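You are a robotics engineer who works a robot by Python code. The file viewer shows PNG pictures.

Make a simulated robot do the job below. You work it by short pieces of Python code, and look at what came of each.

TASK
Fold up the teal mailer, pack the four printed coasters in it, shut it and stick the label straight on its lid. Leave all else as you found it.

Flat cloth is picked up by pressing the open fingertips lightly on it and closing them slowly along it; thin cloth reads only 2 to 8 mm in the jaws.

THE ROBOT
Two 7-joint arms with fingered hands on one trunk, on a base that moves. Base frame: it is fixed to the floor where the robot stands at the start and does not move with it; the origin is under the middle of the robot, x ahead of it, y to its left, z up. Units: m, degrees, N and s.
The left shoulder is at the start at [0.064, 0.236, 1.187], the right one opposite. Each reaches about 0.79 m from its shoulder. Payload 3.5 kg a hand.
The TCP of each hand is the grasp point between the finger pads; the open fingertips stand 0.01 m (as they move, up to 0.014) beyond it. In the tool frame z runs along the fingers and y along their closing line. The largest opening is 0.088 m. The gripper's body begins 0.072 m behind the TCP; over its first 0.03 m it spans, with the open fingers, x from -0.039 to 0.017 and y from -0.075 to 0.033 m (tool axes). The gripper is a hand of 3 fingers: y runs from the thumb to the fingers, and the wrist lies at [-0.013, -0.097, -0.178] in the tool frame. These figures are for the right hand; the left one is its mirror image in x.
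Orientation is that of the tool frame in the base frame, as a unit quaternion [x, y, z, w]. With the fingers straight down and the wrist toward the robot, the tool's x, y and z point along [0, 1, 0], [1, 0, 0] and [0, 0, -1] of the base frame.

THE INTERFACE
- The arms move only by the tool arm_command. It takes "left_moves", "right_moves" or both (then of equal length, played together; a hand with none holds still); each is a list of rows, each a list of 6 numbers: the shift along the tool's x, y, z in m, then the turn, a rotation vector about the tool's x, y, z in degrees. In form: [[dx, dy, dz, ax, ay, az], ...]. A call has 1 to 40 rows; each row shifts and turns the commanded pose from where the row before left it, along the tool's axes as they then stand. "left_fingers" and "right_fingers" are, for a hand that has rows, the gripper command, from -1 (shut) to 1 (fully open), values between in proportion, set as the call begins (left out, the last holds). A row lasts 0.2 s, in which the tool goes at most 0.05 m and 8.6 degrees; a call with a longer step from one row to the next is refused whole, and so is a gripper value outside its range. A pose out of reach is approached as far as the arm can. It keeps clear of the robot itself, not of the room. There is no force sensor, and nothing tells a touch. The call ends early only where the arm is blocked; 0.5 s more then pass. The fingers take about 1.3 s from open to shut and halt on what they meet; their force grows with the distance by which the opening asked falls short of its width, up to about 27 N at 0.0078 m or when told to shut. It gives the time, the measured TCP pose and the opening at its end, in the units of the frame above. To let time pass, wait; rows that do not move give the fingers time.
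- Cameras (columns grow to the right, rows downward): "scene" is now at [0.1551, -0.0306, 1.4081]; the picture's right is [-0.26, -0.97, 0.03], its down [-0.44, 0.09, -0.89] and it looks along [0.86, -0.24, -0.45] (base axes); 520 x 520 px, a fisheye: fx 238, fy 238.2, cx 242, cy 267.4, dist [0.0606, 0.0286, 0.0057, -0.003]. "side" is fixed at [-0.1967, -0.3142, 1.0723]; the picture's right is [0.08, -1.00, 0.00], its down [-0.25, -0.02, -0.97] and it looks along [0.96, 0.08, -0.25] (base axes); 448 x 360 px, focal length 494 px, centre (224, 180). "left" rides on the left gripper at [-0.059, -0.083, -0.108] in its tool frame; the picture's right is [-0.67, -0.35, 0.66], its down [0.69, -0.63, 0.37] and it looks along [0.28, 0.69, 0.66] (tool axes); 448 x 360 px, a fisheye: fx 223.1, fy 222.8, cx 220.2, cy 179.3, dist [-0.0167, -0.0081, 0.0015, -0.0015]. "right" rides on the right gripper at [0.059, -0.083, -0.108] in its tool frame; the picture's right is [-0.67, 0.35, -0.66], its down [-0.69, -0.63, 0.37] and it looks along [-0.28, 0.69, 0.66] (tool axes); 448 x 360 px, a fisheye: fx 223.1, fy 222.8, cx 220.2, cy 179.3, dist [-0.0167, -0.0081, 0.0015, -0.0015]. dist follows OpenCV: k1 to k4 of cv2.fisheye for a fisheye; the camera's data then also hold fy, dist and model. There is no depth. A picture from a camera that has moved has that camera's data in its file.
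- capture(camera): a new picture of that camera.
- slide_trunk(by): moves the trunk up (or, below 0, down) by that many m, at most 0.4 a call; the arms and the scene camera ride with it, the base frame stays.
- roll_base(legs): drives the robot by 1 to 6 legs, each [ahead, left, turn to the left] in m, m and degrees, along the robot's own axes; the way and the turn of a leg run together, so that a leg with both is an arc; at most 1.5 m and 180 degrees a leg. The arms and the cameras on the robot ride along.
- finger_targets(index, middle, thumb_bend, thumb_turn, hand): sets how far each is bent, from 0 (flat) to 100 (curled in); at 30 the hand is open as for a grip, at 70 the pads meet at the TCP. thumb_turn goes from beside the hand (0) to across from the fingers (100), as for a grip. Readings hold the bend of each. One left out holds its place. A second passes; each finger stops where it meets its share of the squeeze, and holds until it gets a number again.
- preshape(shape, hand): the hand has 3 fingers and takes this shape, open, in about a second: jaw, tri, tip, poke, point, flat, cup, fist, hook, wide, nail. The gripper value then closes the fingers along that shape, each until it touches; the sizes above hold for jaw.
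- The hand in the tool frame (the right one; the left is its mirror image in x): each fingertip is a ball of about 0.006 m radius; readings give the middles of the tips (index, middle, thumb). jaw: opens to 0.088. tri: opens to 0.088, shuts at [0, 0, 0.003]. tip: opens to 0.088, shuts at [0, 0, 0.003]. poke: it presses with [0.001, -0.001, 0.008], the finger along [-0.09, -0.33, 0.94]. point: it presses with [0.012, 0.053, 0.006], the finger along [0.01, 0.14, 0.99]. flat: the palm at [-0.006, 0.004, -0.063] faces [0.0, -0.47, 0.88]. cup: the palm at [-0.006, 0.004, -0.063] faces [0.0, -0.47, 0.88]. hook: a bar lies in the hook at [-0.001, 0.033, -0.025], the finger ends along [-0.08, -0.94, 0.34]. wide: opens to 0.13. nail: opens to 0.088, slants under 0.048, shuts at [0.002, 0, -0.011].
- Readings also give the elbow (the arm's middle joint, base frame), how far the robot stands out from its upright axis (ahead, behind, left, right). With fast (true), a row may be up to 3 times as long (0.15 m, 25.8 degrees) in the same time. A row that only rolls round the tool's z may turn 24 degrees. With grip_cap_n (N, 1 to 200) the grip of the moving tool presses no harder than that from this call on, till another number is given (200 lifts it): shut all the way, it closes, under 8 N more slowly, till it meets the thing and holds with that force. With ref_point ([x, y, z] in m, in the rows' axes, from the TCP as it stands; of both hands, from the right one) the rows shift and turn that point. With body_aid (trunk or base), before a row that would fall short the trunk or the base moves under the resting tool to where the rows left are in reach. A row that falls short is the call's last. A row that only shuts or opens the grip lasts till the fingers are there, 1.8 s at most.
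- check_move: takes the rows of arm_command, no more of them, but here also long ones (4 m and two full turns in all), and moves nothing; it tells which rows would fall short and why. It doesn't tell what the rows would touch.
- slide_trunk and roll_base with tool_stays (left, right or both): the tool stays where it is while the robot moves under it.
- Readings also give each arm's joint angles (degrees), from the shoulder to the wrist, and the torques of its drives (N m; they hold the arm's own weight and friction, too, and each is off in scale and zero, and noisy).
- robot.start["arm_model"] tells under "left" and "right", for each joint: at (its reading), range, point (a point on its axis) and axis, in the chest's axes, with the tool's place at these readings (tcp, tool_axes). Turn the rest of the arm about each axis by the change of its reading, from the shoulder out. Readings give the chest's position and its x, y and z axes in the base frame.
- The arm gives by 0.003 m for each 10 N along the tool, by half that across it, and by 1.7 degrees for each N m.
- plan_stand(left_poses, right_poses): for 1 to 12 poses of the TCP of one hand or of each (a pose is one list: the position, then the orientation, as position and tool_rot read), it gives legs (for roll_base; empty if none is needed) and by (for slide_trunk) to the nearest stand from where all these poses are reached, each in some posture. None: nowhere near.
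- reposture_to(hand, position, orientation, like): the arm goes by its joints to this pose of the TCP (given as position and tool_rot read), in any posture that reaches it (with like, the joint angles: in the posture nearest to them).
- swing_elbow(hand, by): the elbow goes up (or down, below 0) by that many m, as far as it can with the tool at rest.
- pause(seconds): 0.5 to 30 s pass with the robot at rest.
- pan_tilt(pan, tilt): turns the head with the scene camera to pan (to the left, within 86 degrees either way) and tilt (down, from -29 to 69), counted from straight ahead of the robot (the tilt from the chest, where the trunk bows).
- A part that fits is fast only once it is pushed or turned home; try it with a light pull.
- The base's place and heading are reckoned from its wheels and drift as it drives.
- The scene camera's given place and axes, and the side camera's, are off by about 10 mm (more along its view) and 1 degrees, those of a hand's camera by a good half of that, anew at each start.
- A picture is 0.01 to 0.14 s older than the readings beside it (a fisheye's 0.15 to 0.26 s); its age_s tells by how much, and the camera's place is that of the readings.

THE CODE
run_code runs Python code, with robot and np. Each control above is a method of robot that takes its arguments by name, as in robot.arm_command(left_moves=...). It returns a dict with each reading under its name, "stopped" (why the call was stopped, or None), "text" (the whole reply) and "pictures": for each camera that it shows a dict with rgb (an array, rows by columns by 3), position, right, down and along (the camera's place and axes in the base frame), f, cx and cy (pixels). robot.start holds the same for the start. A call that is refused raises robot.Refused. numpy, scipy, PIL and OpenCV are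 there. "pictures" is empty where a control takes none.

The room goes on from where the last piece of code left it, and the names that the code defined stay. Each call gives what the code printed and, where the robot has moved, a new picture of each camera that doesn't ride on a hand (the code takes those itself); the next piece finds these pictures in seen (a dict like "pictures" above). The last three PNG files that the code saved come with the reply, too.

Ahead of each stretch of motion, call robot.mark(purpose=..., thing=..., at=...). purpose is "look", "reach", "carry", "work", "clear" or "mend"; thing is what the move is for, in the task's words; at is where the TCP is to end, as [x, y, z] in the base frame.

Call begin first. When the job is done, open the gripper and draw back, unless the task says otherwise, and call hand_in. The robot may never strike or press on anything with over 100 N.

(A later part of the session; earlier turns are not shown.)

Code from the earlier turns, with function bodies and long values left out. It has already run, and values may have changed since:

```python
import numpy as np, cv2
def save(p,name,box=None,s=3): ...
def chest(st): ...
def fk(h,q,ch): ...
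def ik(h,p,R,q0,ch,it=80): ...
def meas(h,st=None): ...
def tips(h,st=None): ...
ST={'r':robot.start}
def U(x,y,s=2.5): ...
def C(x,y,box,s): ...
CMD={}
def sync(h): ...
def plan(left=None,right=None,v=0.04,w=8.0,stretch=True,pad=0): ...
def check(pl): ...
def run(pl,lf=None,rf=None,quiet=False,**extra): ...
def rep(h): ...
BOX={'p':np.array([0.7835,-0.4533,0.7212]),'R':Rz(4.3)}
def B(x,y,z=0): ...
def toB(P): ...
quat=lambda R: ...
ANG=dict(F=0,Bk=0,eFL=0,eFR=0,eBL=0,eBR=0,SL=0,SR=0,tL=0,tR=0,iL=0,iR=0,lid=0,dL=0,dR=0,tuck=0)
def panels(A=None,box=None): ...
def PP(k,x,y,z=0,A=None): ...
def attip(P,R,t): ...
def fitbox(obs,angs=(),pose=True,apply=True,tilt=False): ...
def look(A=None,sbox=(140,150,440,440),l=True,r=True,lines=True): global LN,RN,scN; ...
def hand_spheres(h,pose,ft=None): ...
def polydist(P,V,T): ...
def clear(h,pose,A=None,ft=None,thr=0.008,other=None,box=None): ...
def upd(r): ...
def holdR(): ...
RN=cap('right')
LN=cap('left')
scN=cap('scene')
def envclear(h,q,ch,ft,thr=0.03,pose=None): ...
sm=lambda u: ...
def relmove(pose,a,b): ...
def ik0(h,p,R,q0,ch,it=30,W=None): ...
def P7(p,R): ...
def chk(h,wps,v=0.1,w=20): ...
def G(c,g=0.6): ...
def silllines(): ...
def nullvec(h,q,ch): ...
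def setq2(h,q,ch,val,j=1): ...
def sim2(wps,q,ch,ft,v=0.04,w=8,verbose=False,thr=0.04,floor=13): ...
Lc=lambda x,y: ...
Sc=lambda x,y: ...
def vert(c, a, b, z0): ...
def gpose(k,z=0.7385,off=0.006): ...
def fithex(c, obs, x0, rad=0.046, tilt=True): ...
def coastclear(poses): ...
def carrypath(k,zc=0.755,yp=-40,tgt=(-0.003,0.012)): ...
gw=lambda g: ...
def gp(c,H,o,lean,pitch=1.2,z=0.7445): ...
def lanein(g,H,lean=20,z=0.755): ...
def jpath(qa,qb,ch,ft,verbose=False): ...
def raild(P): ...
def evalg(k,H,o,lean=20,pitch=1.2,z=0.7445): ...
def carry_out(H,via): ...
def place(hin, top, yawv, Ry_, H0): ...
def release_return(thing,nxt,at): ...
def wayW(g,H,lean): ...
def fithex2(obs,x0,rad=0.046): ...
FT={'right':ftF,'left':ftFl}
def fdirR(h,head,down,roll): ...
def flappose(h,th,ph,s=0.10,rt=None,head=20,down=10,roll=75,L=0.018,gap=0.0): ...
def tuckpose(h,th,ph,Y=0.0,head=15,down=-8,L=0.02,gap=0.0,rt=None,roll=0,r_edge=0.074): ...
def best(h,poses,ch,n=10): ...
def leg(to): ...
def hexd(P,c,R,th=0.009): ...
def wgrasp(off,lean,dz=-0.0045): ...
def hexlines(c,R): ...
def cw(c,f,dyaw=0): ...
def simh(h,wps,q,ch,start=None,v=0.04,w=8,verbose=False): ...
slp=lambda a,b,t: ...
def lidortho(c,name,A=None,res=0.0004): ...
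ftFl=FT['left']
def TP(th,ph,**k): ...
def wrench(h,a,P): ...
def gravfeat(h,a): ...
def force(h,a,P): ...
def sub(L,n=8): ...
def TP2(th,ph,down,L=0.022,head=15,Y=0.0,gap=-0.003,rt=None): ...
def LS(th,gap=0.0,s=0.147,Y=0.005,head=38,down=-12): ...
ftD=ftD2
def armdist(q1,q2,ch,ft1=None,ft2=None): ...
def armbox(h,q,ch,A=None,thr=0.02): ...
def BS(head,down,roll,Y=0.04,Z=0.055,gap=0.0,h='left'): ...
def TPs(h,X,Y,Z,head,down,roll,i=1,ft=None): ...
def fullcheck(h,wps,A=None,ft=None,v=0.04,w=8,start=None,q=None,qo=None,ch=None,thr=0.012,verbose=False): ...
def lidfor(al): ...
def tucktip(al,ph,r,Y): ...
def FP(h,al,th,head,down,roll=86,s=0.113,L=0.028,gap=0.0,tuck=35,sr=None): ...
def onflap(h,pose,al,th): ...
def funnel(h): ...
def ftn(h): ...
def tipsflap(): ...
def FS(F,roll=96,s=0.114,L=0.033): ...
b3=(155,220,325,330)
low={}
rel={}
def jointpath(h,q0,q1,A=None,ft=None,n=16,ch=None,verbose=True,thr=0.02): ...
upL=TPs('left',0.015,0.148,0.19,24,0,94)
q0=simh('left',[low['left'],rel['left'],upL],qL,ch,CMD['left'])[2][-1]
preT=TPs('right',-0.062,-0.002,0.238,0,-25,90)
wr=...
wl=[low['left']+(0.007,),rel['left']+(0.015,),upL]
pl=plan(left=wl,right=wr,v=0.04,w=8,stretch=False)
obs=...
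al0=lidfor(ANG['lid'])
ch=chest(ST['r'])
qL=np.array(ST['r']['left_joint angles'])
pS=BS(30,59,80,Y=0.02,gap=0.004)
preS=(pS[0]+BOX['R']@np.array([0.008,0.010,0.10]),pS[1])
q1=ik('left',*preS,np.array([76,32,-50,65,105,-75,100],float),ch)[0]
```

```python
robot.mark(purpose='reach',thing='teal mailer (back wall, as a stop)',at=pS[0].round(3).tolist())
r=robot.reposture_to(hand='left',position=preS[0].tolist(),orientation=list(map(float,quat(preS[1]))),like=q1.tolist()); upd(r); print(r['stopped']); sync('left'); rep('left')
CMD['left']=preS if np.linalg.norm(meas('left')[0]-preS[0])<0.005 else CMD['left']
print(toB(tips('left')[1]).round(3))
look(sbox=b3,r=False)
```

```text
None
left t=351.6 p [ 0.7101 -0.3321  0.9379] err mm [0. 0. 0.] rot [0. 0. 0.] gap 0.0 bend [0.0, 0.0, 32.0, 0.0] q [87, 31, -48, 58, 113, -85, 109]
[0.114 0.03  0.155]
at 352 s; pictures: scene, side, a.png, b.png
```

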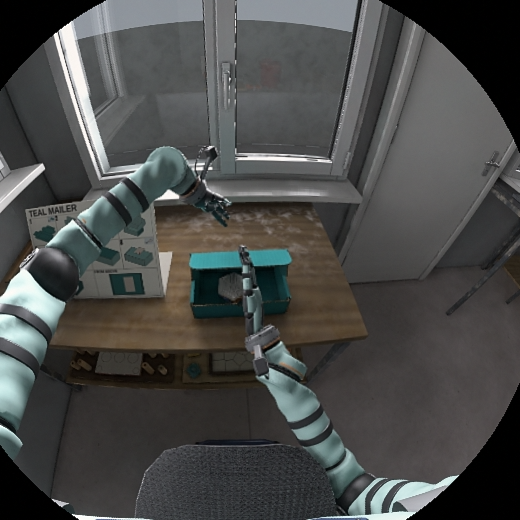

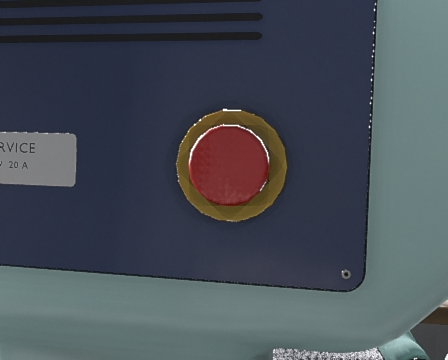

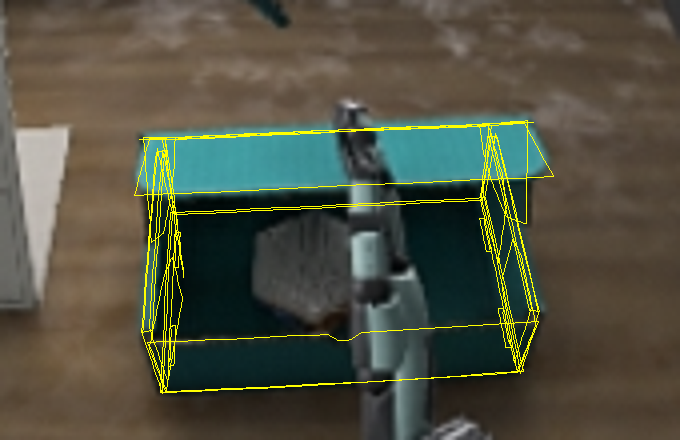

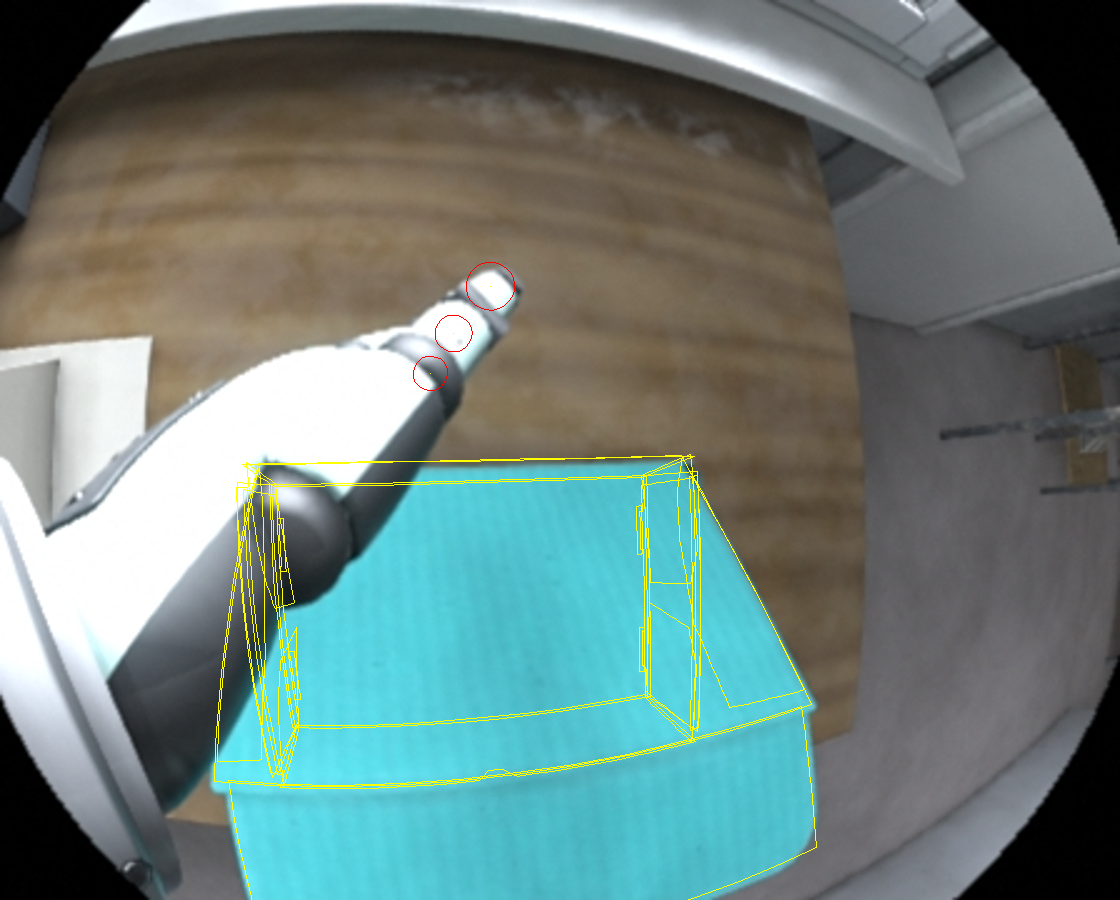

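```python
ex=BOX['R'][:,0]; ey=BOX['R'][:,1]; ez=np.array([0,0,1.])
def TE(al,ph,up,Lc=0.026,Y=-0.002,push=0.0,head=0):
    A={'lid':lidfor(al),'tuck':ph}; R=fdirR('right',head,-up,90); V,TT=panels(A); T=TT['tuck']; nout=-T[0][:,2]
    d=ex*np.cos(np.radians(up))+ez*np.sin(np.radians(up)); n=-ex*np.sin(np.radians(up))+ez*np.cos(np.radians(up))
    slope=ph-al
    if slope<up: pose=attip(PP('tuck',0.375,Y,0,A)+d*Lc,R,ftD[1]); dd=n
    else: pose=attip(PP('tuck',0.375-Lc,Y,0,A),R,ftD[1]); dd=nout
    P,r,K=hand_spheres('right',pose,ftD); m=K=='f'
    for u in np.arange(0.04,-0.03,-0.0005):
        if (polydist(P[m]+dd*u,V['tuck'],T)-r[m]).min()<=0: break
    p=pose[0]+dd*u; c=p+R@ftD[1]; rad=PP('Bk',0.1528,Y,0)-c; rad/=np.linalg.norm(rad)
    return (p+rad*push,R)
errR=meas('right')[0]-CMD['right'][0]; print(errR)
S=[(45.3,27,30,0.0),(45,36,32,0.003),(44.5,47,32,0.004),(44,58,32,0.004),(43,69,32,0.004),(42,80,30,0.004),(40,91,25,0.004)]
PT=[TE(a,p,u,push=x) for a,p,u,x in S]; PT=[(p[0]-errR*0.7,p[1]) for p in PT]
for (a,p,u,x),q in zip(S,PT): print(a,p,toB(q[0]+q[1]@ftD[1]).round(3),clear('right',q,{'lid':lidfor(a),'tuck':p},ftD,0.012))
pS=BS(30,59,80,Y=0.02,gap=-0.001)
l1=(pS[0]+ex*0.009+ez*0.06+ey*0.005,pS[1]); l2=(pS[0]+ex*0.008+ez*0.025,pS[1]); l3=(pS[0]+ex*0.005+ez*0.003,pS[1])
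Ls=[l1,l2,l3,pS]+[(pS[0]-ex*x,pS[1]) for x in (0.002,0.004,0.006,0.007,0.008,0.008,0.008)]
a=CMD['right']; b=(PT[0][0]+ez*0.004,PT[0][1])
Rs=[(a[0]+(b[0]-a[0])*t,slp(a[1],b[1],t)) for t in (0.25,0.5,0.75,1)]+PT
pl={'left':Ls,'right':Rs}; check(pl)
print(simh('right',Rs,ST['r']['right_joint angles'],chest(ST['r']),CMD['right'])[2][-1].round(), envclear('right',ST['r']['right_joint angles'],chest(ST['r']),ftD,0.04,PT[-1]))
```

```text
[-0.0036 -0.0008  0.0007]
45.3 27 [-0.063 -0.001  0.223] {'tuck:f': -2}
45 36 [-0.065 -0.001  0.21 ] {'tuck:f': -5}
44.5 47 [-0.065 -0.001  0.195] {'tuck:f': -5}
44 58 [-0.064 -0.001  0.182] {'tuck:f': -5}
43 69 [-0.061 -0.001  0.167] {'tuck:f': -5}
42 80 [-0.056 -0.001  0.154] {'tuck:f': -6}
40 91 [-0.055 -0.001  0.143] {'tuck:f': -6}
every row is in reach
left fingertips at the last pose, as now bent (base frame): [[0.759, -0.321, 0.795], [0.75, -0.313, 0.777], [0.757, -0.325, 0.84]]
right fingertips at the last pose, as now bent (base frame): [[0.584, -0.326, 0.88], [0.6, -0.323, 0.866], [0.539, -0.325, 0.885]]
[ 10.   1. -28.  96.  -5.  23.  71.] {}
at 352 s; pictures: scene, side
```

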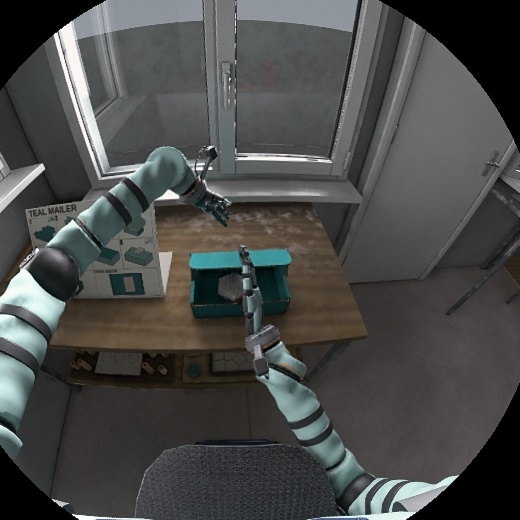

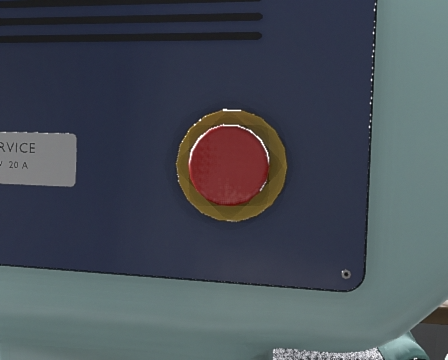

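```python
robot.mark(purpose='work',thing='teal mailer (fold the tuck flap in)',at=PT[-1][0].round(3).tolist())
run(pl)
ANG.update(lid=lidfor(40),tuck=88)
print(ST['r']['left_fingertips'],ST['r']['right_fingertips'])
look(sbox=b3)
```

```text
left t=354.4 p [ 0.6887 -0.3403  0.837 ] err mm [ 1.2  0.5 -0.4] rot [-0.  -0.2 -0.4] gap 0.0 bend [0.0, 0.0, 32.0, 0.0] q [77, 28, -50, 61, 104, -75, 104]
right t=354.4 p [ 0.5331 -0.2662  0.8441] err mm [-3.  -0.1  1. ] rot [-0.4 -1.  -0.1] gap 0.0807 bend [0.0, 1.0, 70.0, 0.0] q [9, 1, -28, 97, -8, 23, 73]
[[-0.0098, 0.082, -0.0224], [0.0085, 0.0886, -0.0158], [-0.0346, 0.0487, -0.0402]] [[0.0094, 0.0805, -0.0207], [-0.0048, 0.0889, -0.0192], [0.0331, 0.0483, -0.0392]]
at 354 s; pictures: scene, side, a.png, b.png, c.png
```

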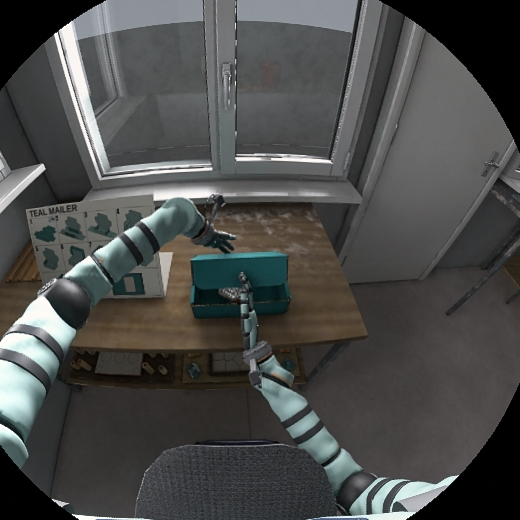

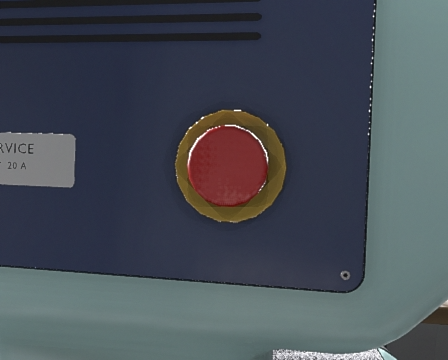

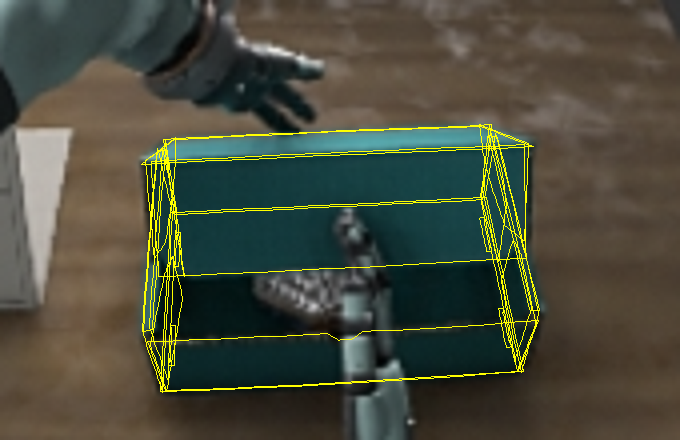

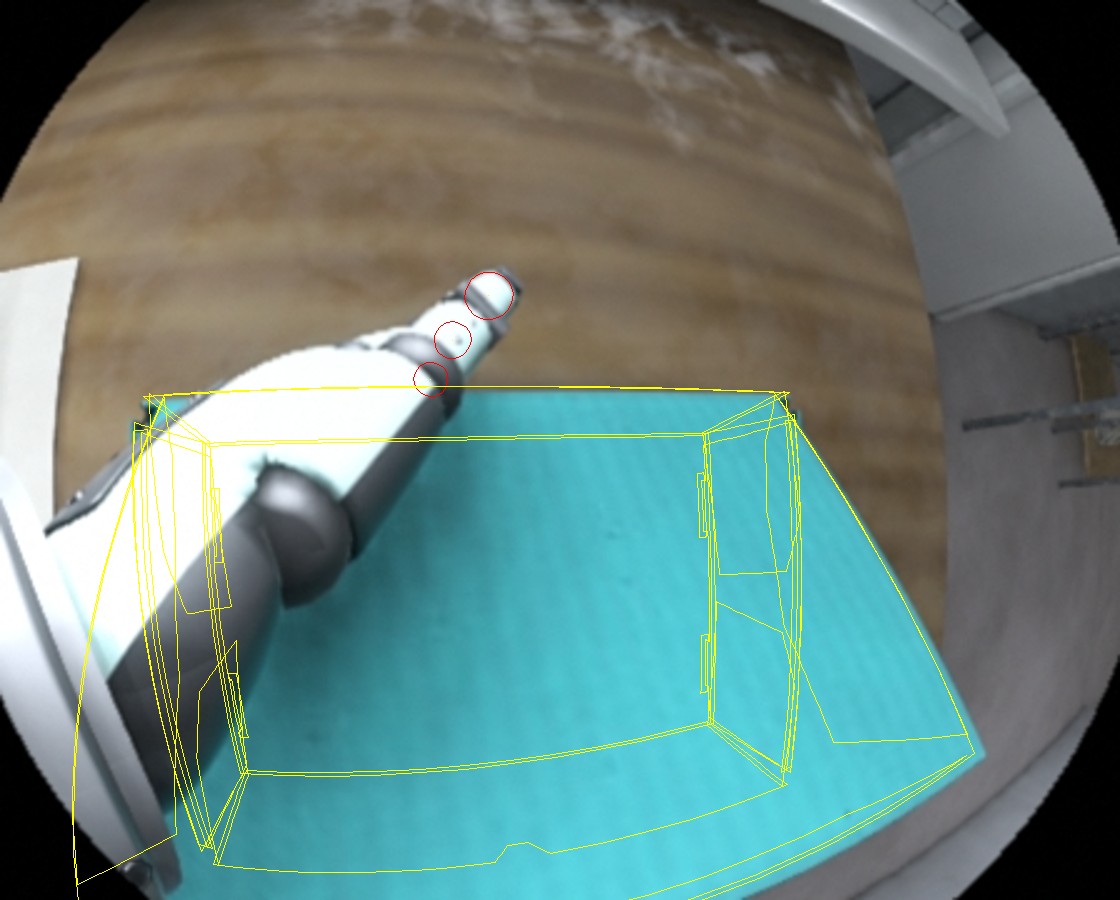

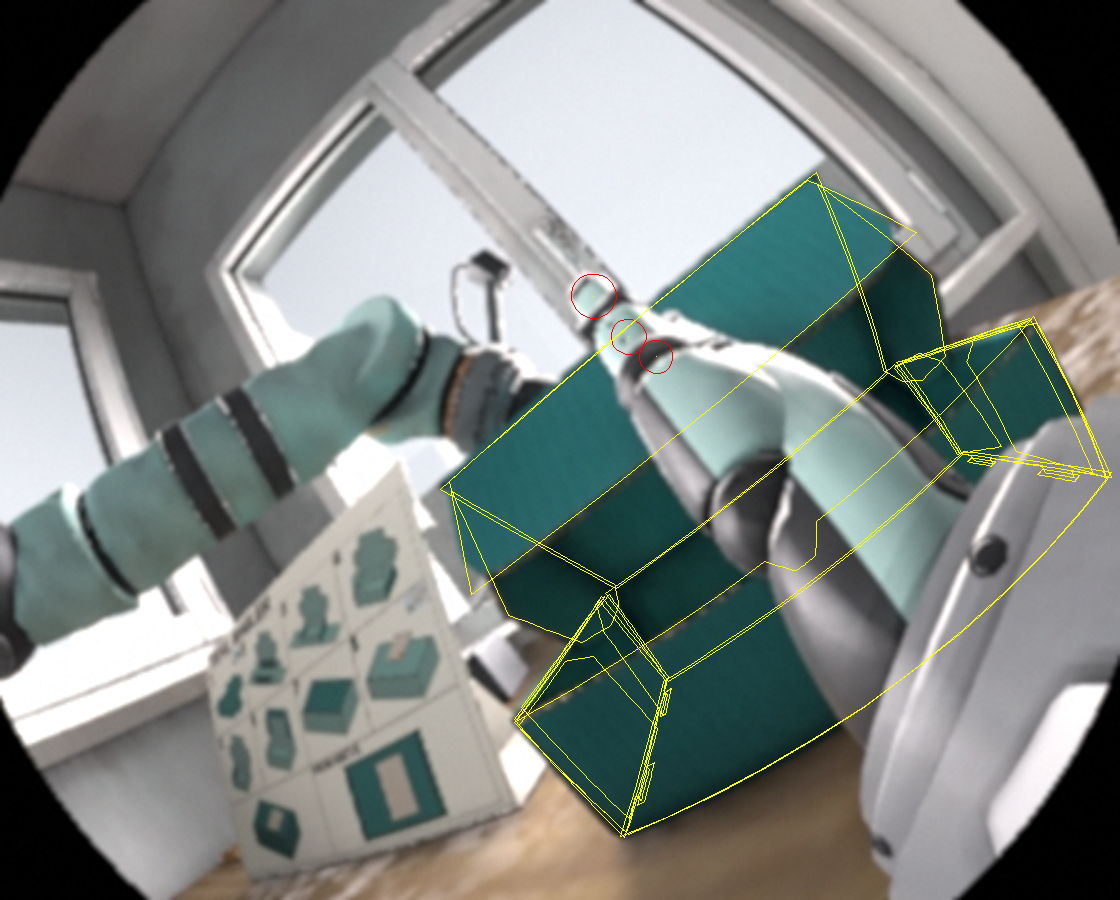

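```python
T=panels()[1]['tuck']; tp=tips('right')[1]; loc=(tp-T[1])@T[0]; print(loc.round(4))
tR=ftn('right')[1]; errR=tp-(CMD['right'][0]+CMD['right'][1]@tR)
S=[(37,95,22),(33,99,18),(29,100,14),(25,100,11),(21.5,100,9),(19,99,8)]
PT=[]
for i,(a,p,u) in enumerate(S):
    c=PP('tuck',loc[0]-0.0003*i,loc[1]+0.0005*i,loc[2],{'lid':lidfor(a),'tuck':p}); R=fdirR('right',0,-u,90)
    PT.append(attip(c-errR,R,tR)); print(a,p,toB(c).round(3),toB(PP('tuck',0.375,0,0,{'lid':lidfor(a),'tuck':p})).round(3),clear('right',attip(c,R,tR),{'lid':lidfor(a),'tuck':p},ftn('right'),0.012))
robot.mark(purpose='work',thing='teal mailer (tuck flap inside the front wall)',at=PT[-1][0].round(3).tolist())
run({'right':PT})
ANG.update(lid=lidfor(19),tuck=99)
print(ST['r']['left_fingertips'],ST['r']['right_fingertips'])
look(sbox=b3)
```

```text
[ 0.3473 -0.0021 -0.009 ]
37 95 [-0.062 -0.002  0.137] [-0.069  0.     0.109] {'tuck:f': 0}
33 99 [-0.064 -0.002  0.125] [-0.067 -0.     0.096] {'tuck:f': 0}
29 100 [-0.067 -0.001  0.114] [-0.067  0.     0.084] {'tuck:f': 0}
25 100 [-0.069 -0.001  0.103] [-0.068 -0.     0.073] {'tuck:f': 0}
21.5 100 [-0.071 -0.     0.094] [-0.068 -0.     0.064] {'F:f': 10, 'tuck:f': 0}
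19 99 [-0.072  0.     0.087] [-0.068  0.     0.057] {'F:f': 5, 'tuck:f': 0}
right t=356.4 p [ 0.5201 -0.2643  0.8027] err mm [-1.  -1.4  0.7] rot [-0.3 -0.1  0.3] gap 0.0807 bend [0.0, 0.0, 70.0, 0.0] q [2, 0, -29, 103, -1, 4, 80]
[[-0.0098, 0.082, -0.0224], [0.0109, 0.0874, -0.0141], [-0.0346, 0.0487, -0.0402]] [[0.0102, 0.0816, -0.0208], [-0.0088, 0.0893, -0.0171], [0.0331, 0.0483, -0.0392]]
at 356 s; pictures: scene, side, a.png, b.png, c.png
```

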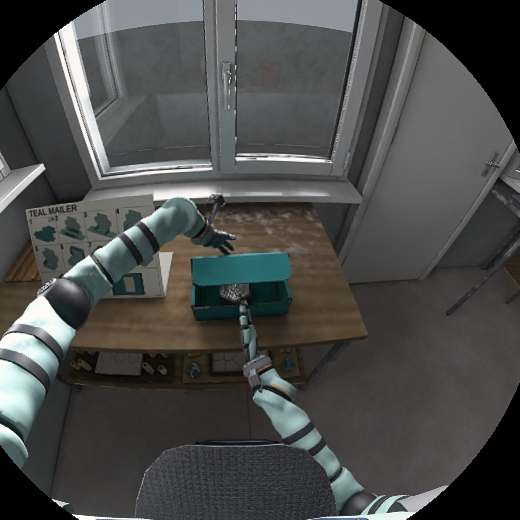

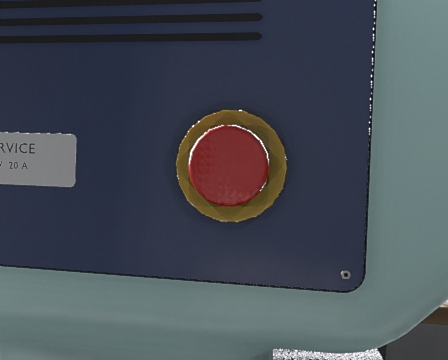

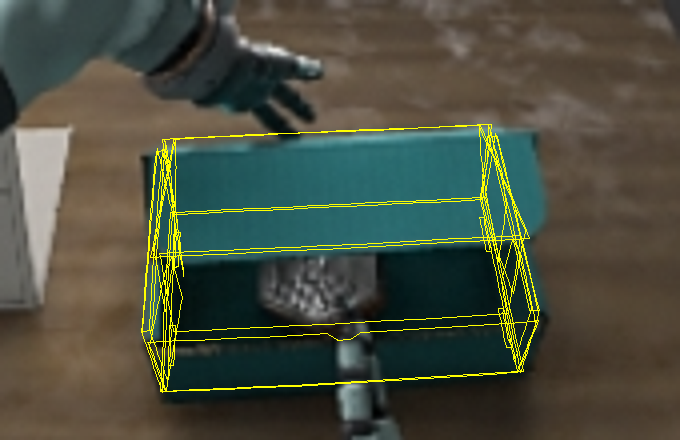

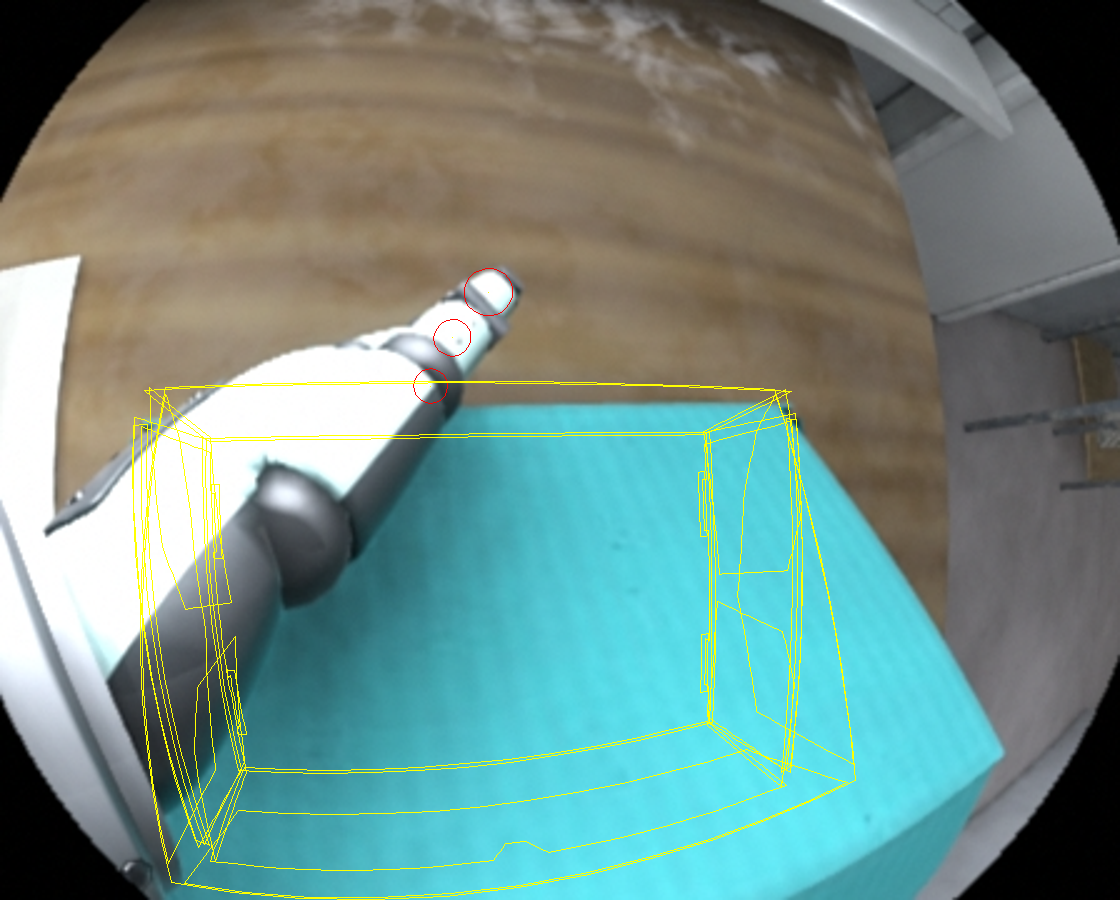

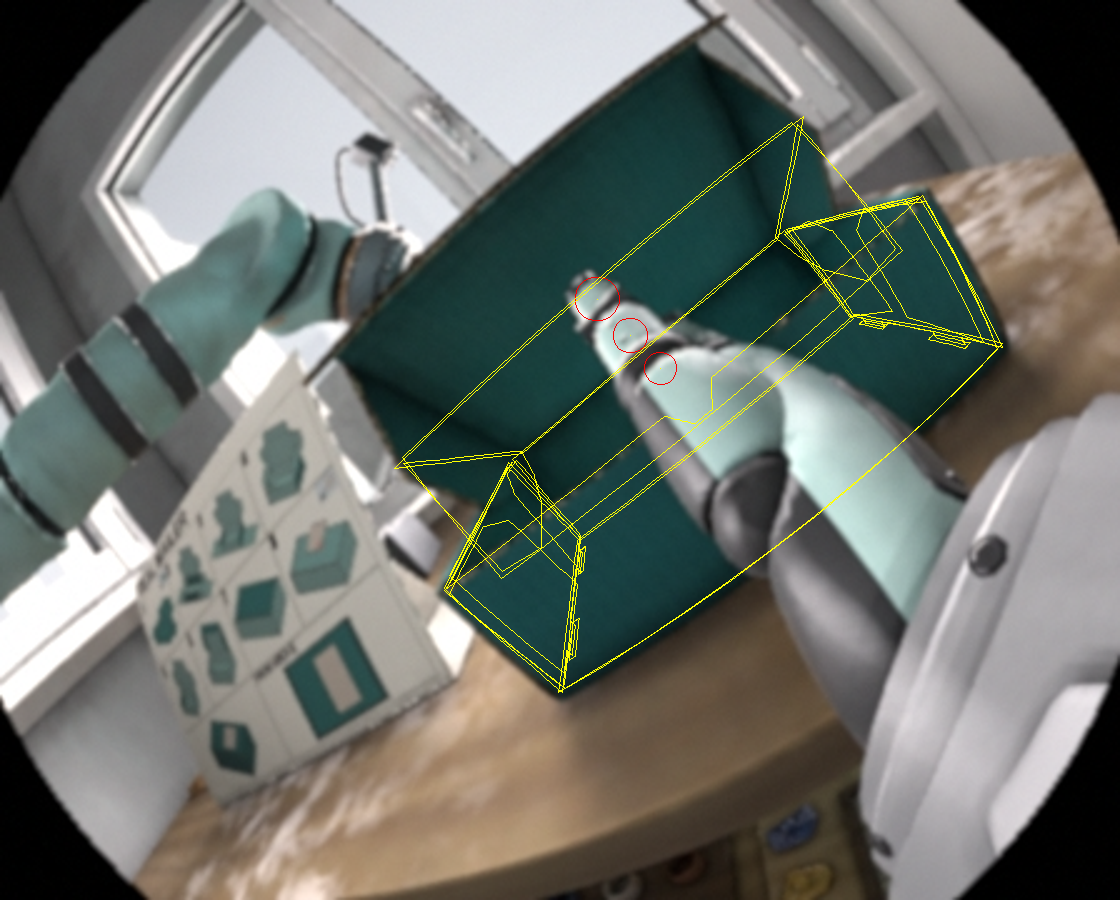

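```python
obs=[(RN,'dLr',U(338,358)),(RN,'dRr',U(697,50)),(RN,'dL1',U(410,478)),(RN,'dR1',U(803,120)),(RN,'FL',U(437,588)),(RN,'FR',U(928,189)),(RN,'bLn',U(560,699)),(RN,'bRn',U(1012,345)),(RN,'tcR',U(722,17)),
(LN,'liR',U(1003,757)),(LN,'hR',U(795,403)),
(scN,'liL',C(142,157,b3,4)),(scN,'liR',C(538,132,b3,4)),(scN,'tcL',C(152,260,b3,4)),(scN,'tcR',C(541,232,b3,4)),(scN,'bLn',C(163,403,b3,4)),(scN,'bRn',C(527,379,b3,4))]
ANG.update(lid=lidfor(42),tuck=60)
fitbox(obs,angs=('F','Bk','lid','tuck')); al0=lidfor(ANG['lid']); print('alpha',al0)
def bright(c,g=0.55):
    d=dict(c); d['rgb']=(255*(c['rgb']/255.)**g).astype(np.uint8); return d
save(bright(RN),'a.png',box=(260,0,420,150),s=7); save(bright(RN),'b.png',box=(120,130,260,290),s=7); save(bright(scN),'c.png',box=b3,s=7)
print([toB(t).round(3) for t in tips('right')],[toB(t).round(3) for t in tips('left')],clear('left',meas('left'),None,ftn('left'),0.02))
```

```text
pose [ 0.6501 -0.3297 -2.0021] {'F': np.float64(86.8), 'Bk': np.float64(83.9), 'lid': np.float64(51.1), 'tuck': np.float64(59.0)} res [ 3.1  0.4 -0.9 -0.1 -2.  -3.   1.9  2.   3.3  2.  -0.4  1.3  2.   0.6 -0.7  0.3  1.9 -0.7 -0.8 -0.1 -0.7  2.   0.8 -1.2 -1.  -0.1  1.5 -2.1 -0.7
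 -0.7  0.9  0.1 -0.7  0. ]
alpha 44.95137643356341
[array([-0.072,  0.004,  0.1  ]), array([-0.061,  0.003,  0.082]), array([-0.113,  0.003,  0.117])] [array([0.109, 0.014, 0.072]), array([0.097, 0.02 , 0.054]), array([0.108, 0.009, 0.117])] {'Bk:f': -2, 'lid:f': -2, 'lid:palm': 9}
at 356 s; pictures: a.png, b.png, c.png
```

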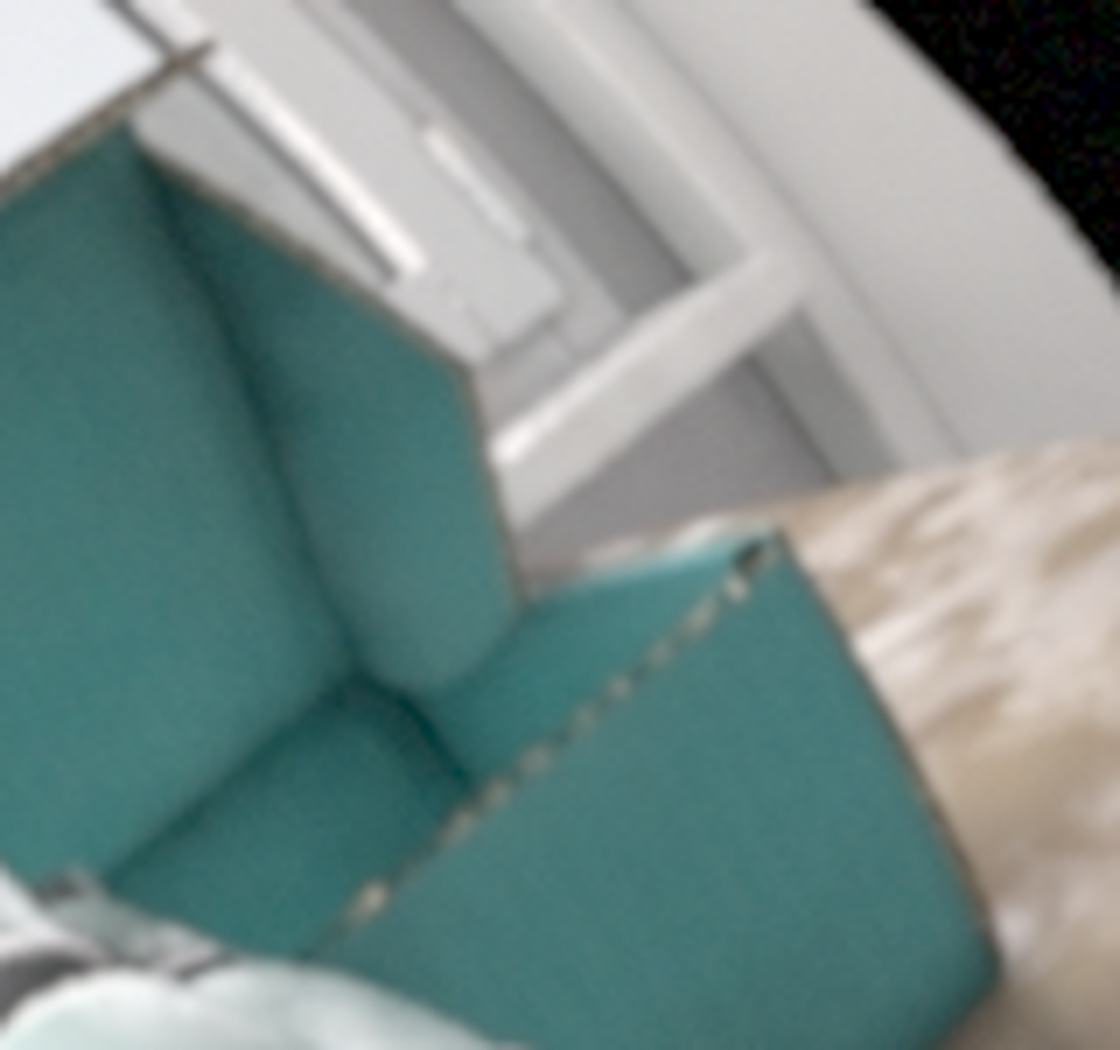

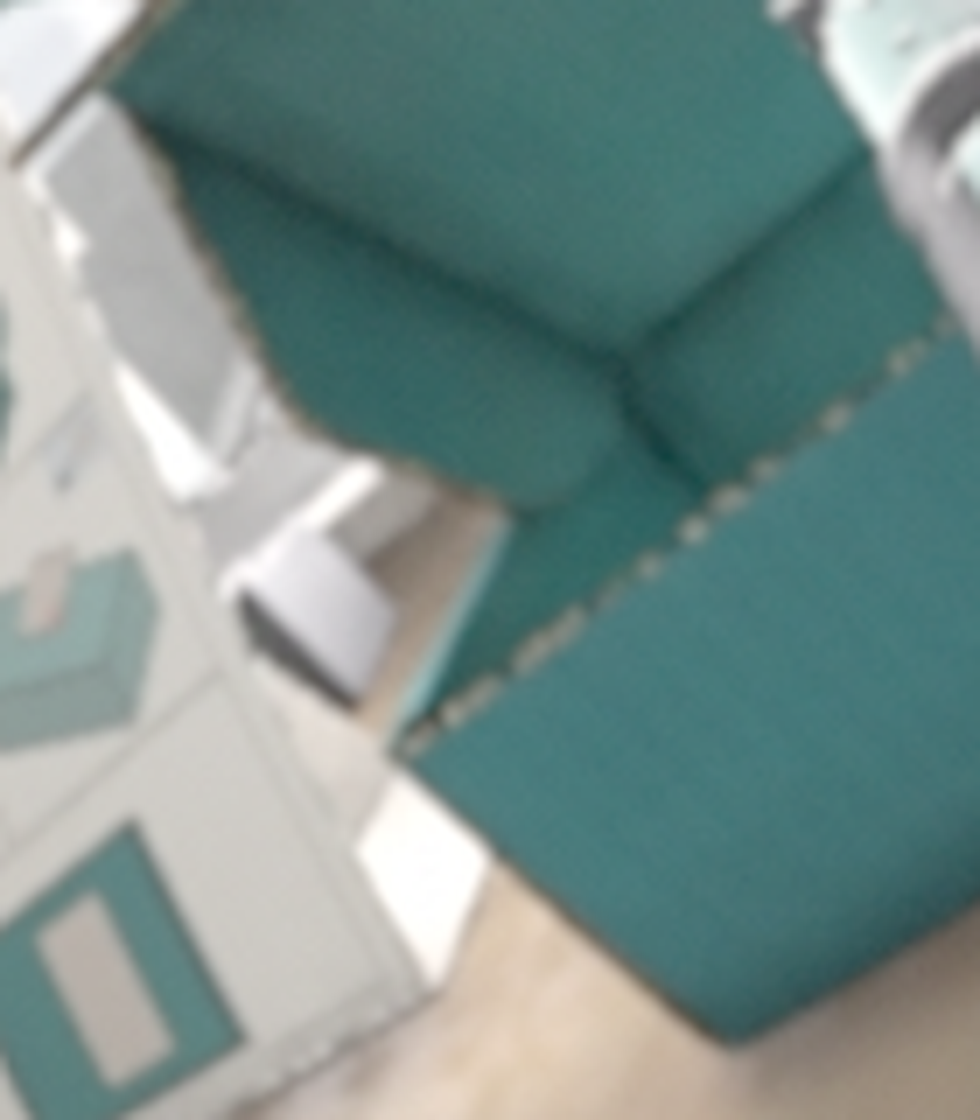

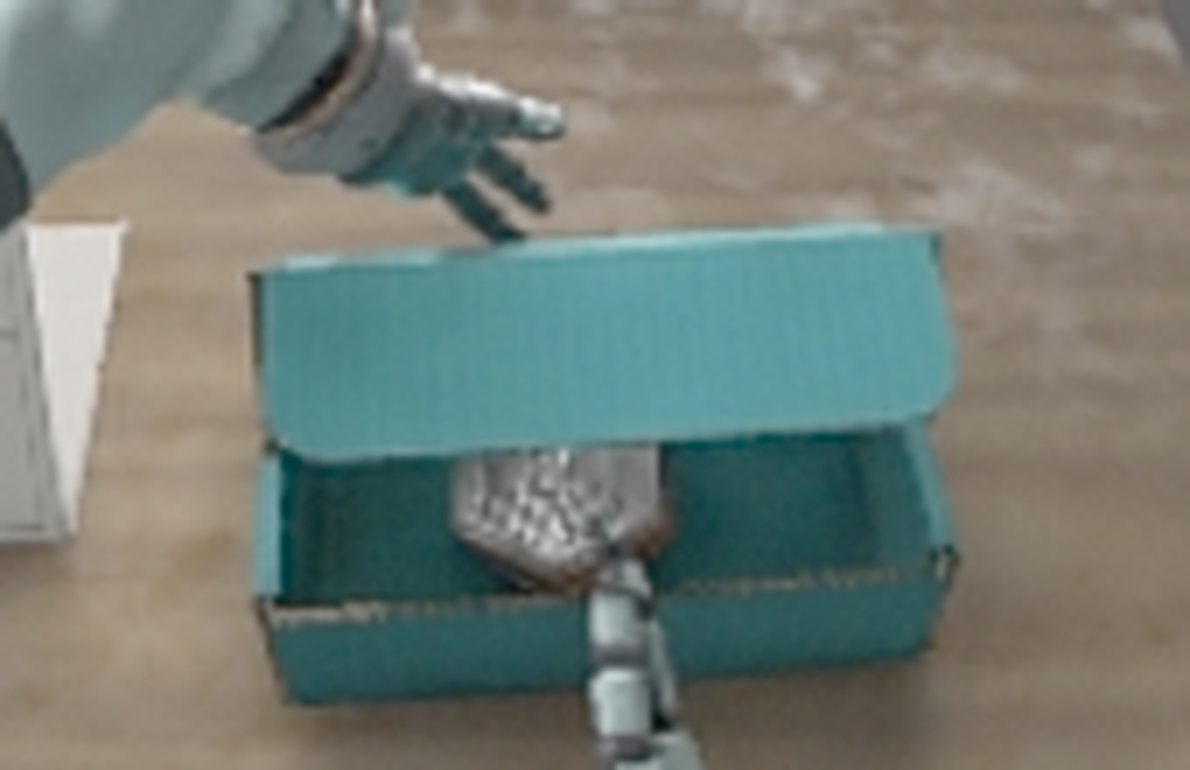

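```python
ex=BOX['R'][:,0]; ey=BOX['R'][:,1]
errR=np.array([-0.003,0,0.001])
S=[(45,59,32,0.0),(44,69,32,0.003),(42,80,30,0.004),(40,91,25,0.004),(38,98,21,0.004)]
PT=[TE(a,p,u,push=x,Lc=0.024) for a,p,u,x in S]; PT=[(p[0]-errR*0.7,p[1]) for p in PT]
wr=[TPs('right',-0.092,0,0.10,0,-12,90),TPs('right',-0.112,0,0.14,0,-20,90),TPs('right',-0.104,0,0.182,0,-27,90),TPs('right',-0.078,-0.001,0.196,0,-31,90)]
Q=fullcheck('right',wr+[PT[0]],v=0.03,w=8,verbose=True)
for (a,p,u,x),q in zip(S,PT): print(a,p,toB(q[0]+q[1]@ftD[1]).round(3))
RL=CMD['left'][1]; tL=ftFl[1]
def onlid(al,s,pen,R=None,Y=0.02): return attip(PP('lid',0.1528+s,Y,-0.0014-0.0065+pen,{'lid':lidfor(al)}),RL if R is None else R,tL)
wl=[attip(B(0.104,0.02,0.072),RL,tL),attip(B(0.099,0.02,0.102),RL,tL),attip(B(0.072,0.02,0.118),RL,tL),onlid(38,0.055,-0.004),onlid(38,0.055,0.002)]
print([toB(p[0]+p[1]@tL).round(3) for p in wl]); Q=fullcheck('left',wl,A={'lid':lidfor(38),'tuck':95},v=0.02)
```

```text
0 [-0.083  0.002  0.094] [  0   1 -30 106  -2   7  79]
1 [-0.1   -0.     0.117] [ -2   3 -32 109  -4  11  77]
2 [-0.111  0.     0.146] [ -3   3 -32 110  -6  15  74]
3 [-0.105  0.     0.176] [  0   3 -32 111  -7  17  73]
4 [-0.087 -0.001  0.191] [  5   3 -30 108  -8  20  73]
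5 [-0.07   0.     0.185] [  9   3 -29 101  -9  26  72]
right rows 6 margin 24 jump 6 qend [  9   3 -29 101  -9  26  72] arms (102, 'ring', 'f', 5) {'tuck:f': (-2, 5)}
45 59 [-0.069 -0.002  0.185]
44 69 [-0.064 -0.002  0.169]
42 80 [-0.061 -0.002  0.153]
40 91 [-0.059 -0.002  0.141]
38 98 [-0.057 -0.002  0.133]
[array([0.104, 0.02 , 0.072]), array([0.099, 0.02 , 0.102]), array([0.072, 0.02 , 0.118]), array([0.05 , 0.02 , 0.114]), array([0.047, 0.02 , 0.109])]
left rows 6 margin 50 jump 6 qend [ 77  37 -52  82 104 -78 122] arms (102, 'f', 'f', 5) {'Bk:f': (9, 0), 'lid:f': (-3, 5)}
at 356 s; pictures: none, as the robot has not moved
```

```python
a=plan(right=wr+[(PT[0][0]+ez*0.002,PT[0][1])],v=0.03,w=8)['right']+PT[1:]
b=plan(left=wl,v=0.022)['left']
pl={'right':a+[a[-1]]*len(b),'left':[CMD['left']]*len(a)+b}
robot.mark(purpose='mend',thing='teal mailer (fold the tuck flap in again)',at=PT[-1][0].round(3).tolist())
run(pl)
ANG.update(lid=lidfor(38),tuck=95)
print(ST['r']['left_fingertips'],ST['r']['right_fingertips'])
look(sbox=b3)
```

```text
right t=359.6 p [ 0.5225 -0.2707  0.8388] err mm [-3.  -1.8  1.1] rot [-0.3 -0.6 -0.4] gap 0.0807 bend [0.0, 1.0, 70.0, 0.0] q [6, 2, -28, 101, -7, 18, 76]
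left t=359.6 p [ 0.6341 -0.3408  0.8931] err mm [-1.6 -1.9  1.7] rot [-0.  -0.2  0.1] gap 0.0 bend [0.0, 0.0, 32.0, 0.0] q [77, 37, -52, 83, 103, -78, 123]
[[-0.0098, 0.082, -0.0224], [0.0072, 0.0904, -0.018], [-0.0346, 0.0487, -0.0402]] [[0.0102, 0.0816, -0.0208], [-0.0102, 0.0896, -0.017], [0.0331, 0.0483, -0.0392]]
at 360 s; pictures: scene, side, a.png, b.png, c.png
```

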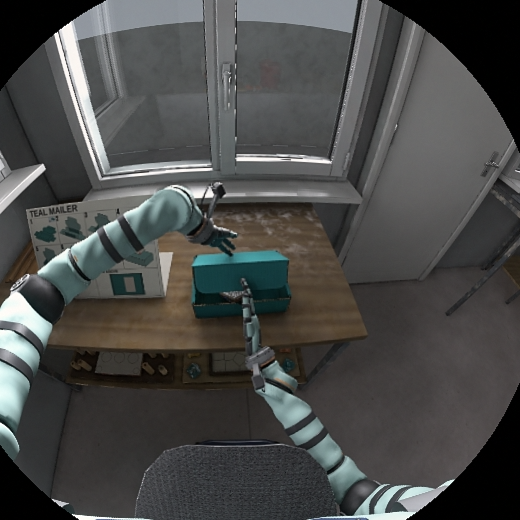

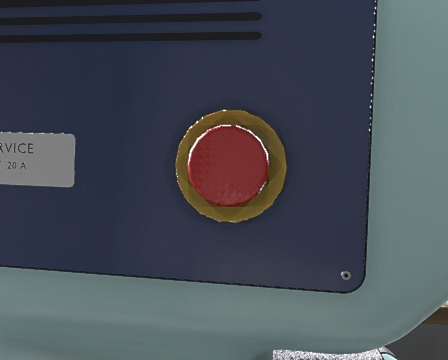

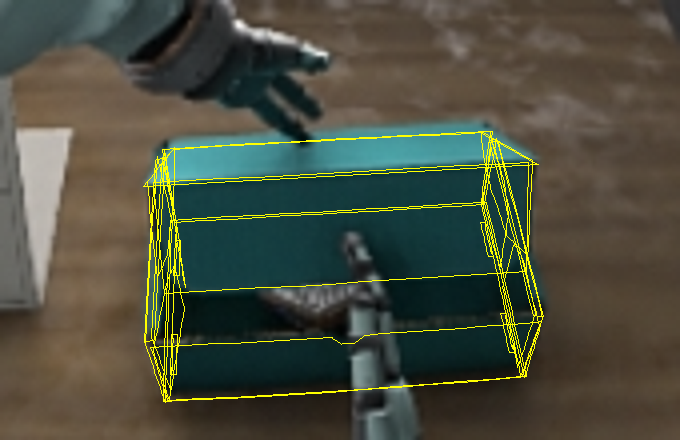

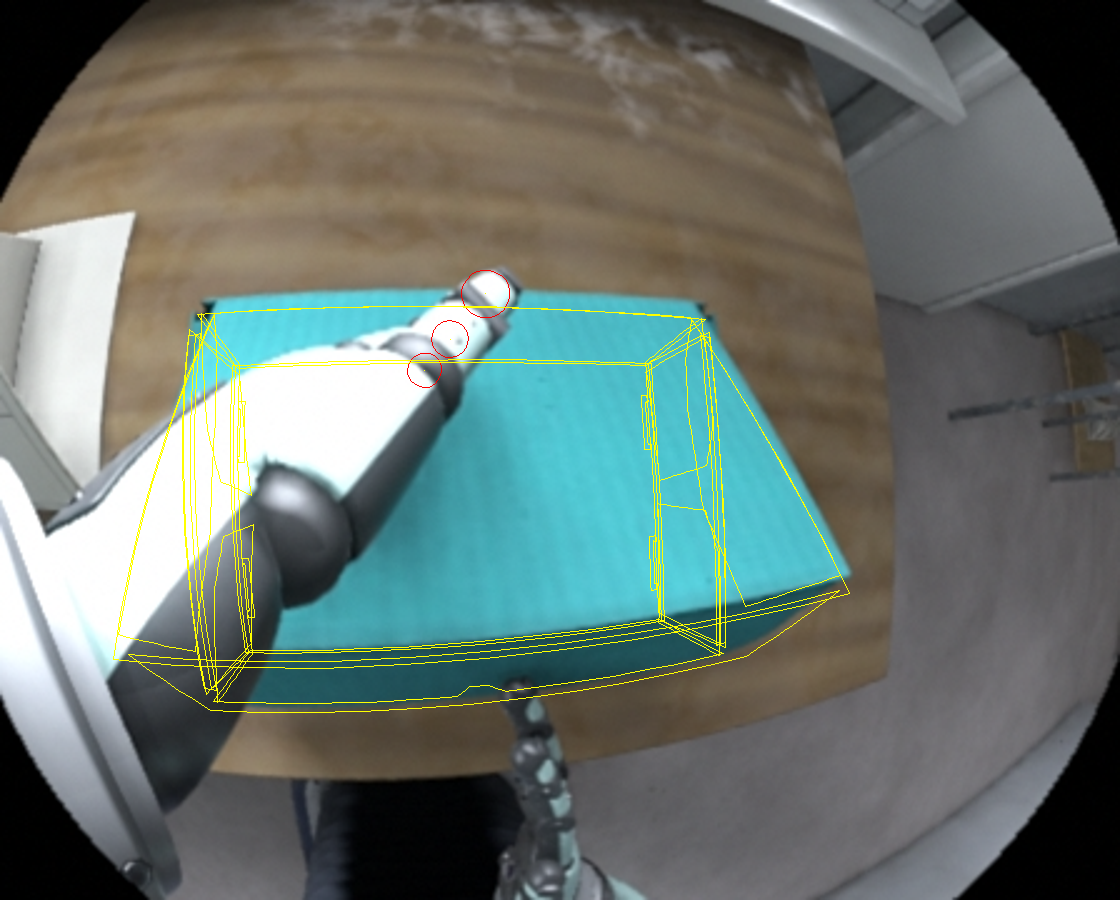

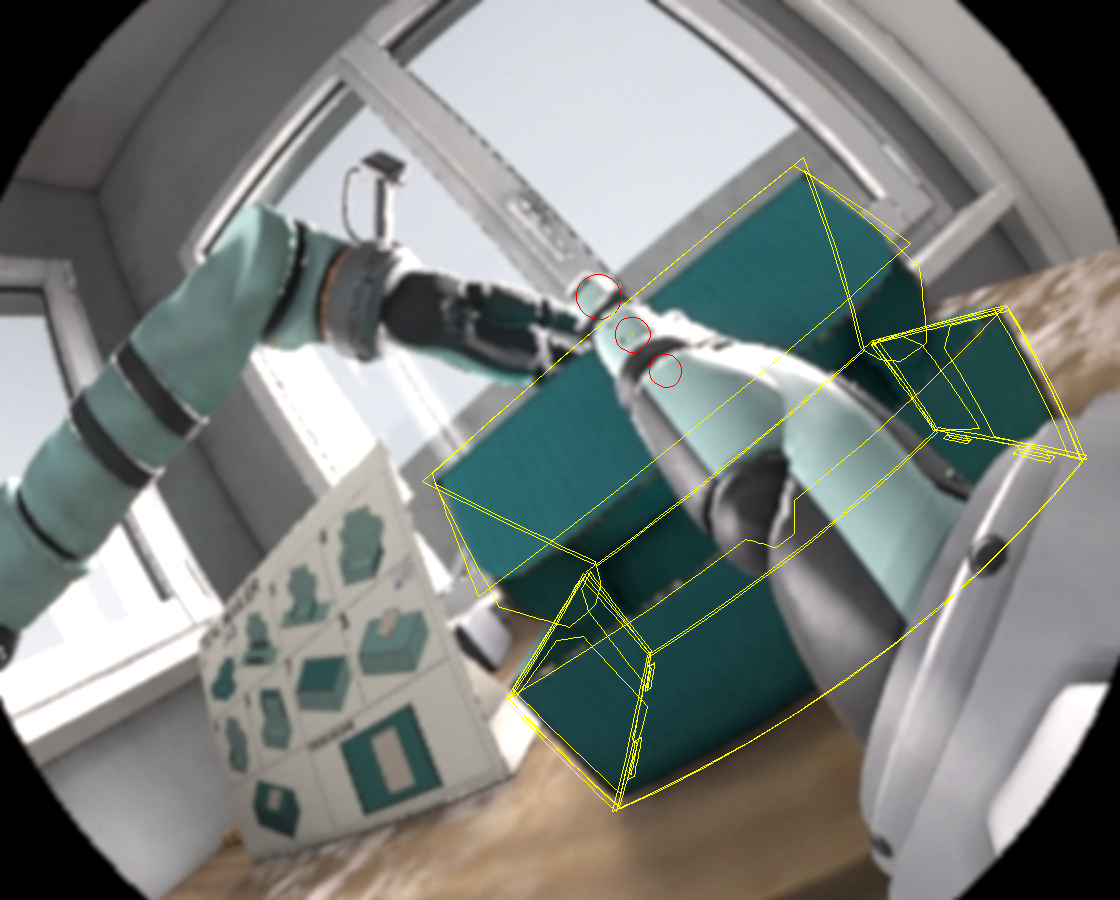

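```python
obs=[(RN,'liL',U(428,486)),(RN,'liR',U(800,170)),(RN,'FL',U(522,680)),(RN,'FR',U(1003,303)),(RN,'bLn',U(622,793)),(RN,'dL1',U(503,604)),(RN,'dR1',U(915,262)),
(LN,'liR',U(851,573)),(LN,'hR',U(706,303)),(LN,'hL',U(202,302)),
(scN,'liL',C(144,178,b3,4)),(scN,'liR',C(533,155,b3,4)),(scN,'hL',C(163,139,b3,4)),(scN,'hR',C(490,121,b3,4)),(scN,'FL',C(150,340,b3,4)),(scN,'FR',C(543,313,b3,4)),(scN,'bLn',C(167,391,b3,4)),(scN,'bRn',C(527,368,b3,4))]
fitbox(obs,angs=('F','Bk','lid')); al0=lidfor(ANG['lid']); print('alpha',al0)
# tuck angle from the fingertip lying on it
for ph in range(78,104,3):
    T=panels({'tuck':ph})[1]['tuck']; print(ph,((tips('right')[1]-T[1])@T[0]).round(4),end='; ')
T=panels()[1]['lid']; print('\nleft on lid',[((t-T[1])@T[0]).round(4) for t in tips('left')[:2]])
ANG['tuck']=90
look(sbox=b3)
```

```text
pose [ 0.6609 -0.3315 -1.6326] {'F': np.float64(83.8), 'Bk': np.float64(87.2), 'lid': np.float64(54.8)} res [ 2.5 -4.7 -0.4 -2.1 -2.1  3.8 -1.4  0.9  0.8  1.   1.6 -1.5  0.1  2.4 -0.8 -0.  -0.1  1.  -0.6 -0.   1.8 -0.   0.3  0.1  0.2  1.   0.5  0.8  1.1
 -0.3 -0.3 -0.3  0.8 -0.2 -1.  -0.9]
alpha 37.95710881747692
78 [ 0.3549 -0.0012  0.0052]; 81 [ 0.3551 -0.0012  0.0028]; 84 [ 0.3553 -0.0012  0.0003]; 87 [ 0.3553 -0.0012 -0.0021]; 90 [ 0.3552 -0.0012 -0.0045]; 93 [ 0.355  -0.0012 -0.0069]; 96 [ 0.3546 -0.0012 -0.0093]; 99 [ 0.3541 -0.0012 -0.0117]; 102 [ 0.3535 -0.0012 -0.014 ]; 
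left on lid [array([ 0.2182,  0.0127, -0.0219]), array([ 0.213 ,  0.0201, -0.0047])]
at 360 s; pictures: a.png, b.png, c.png
```

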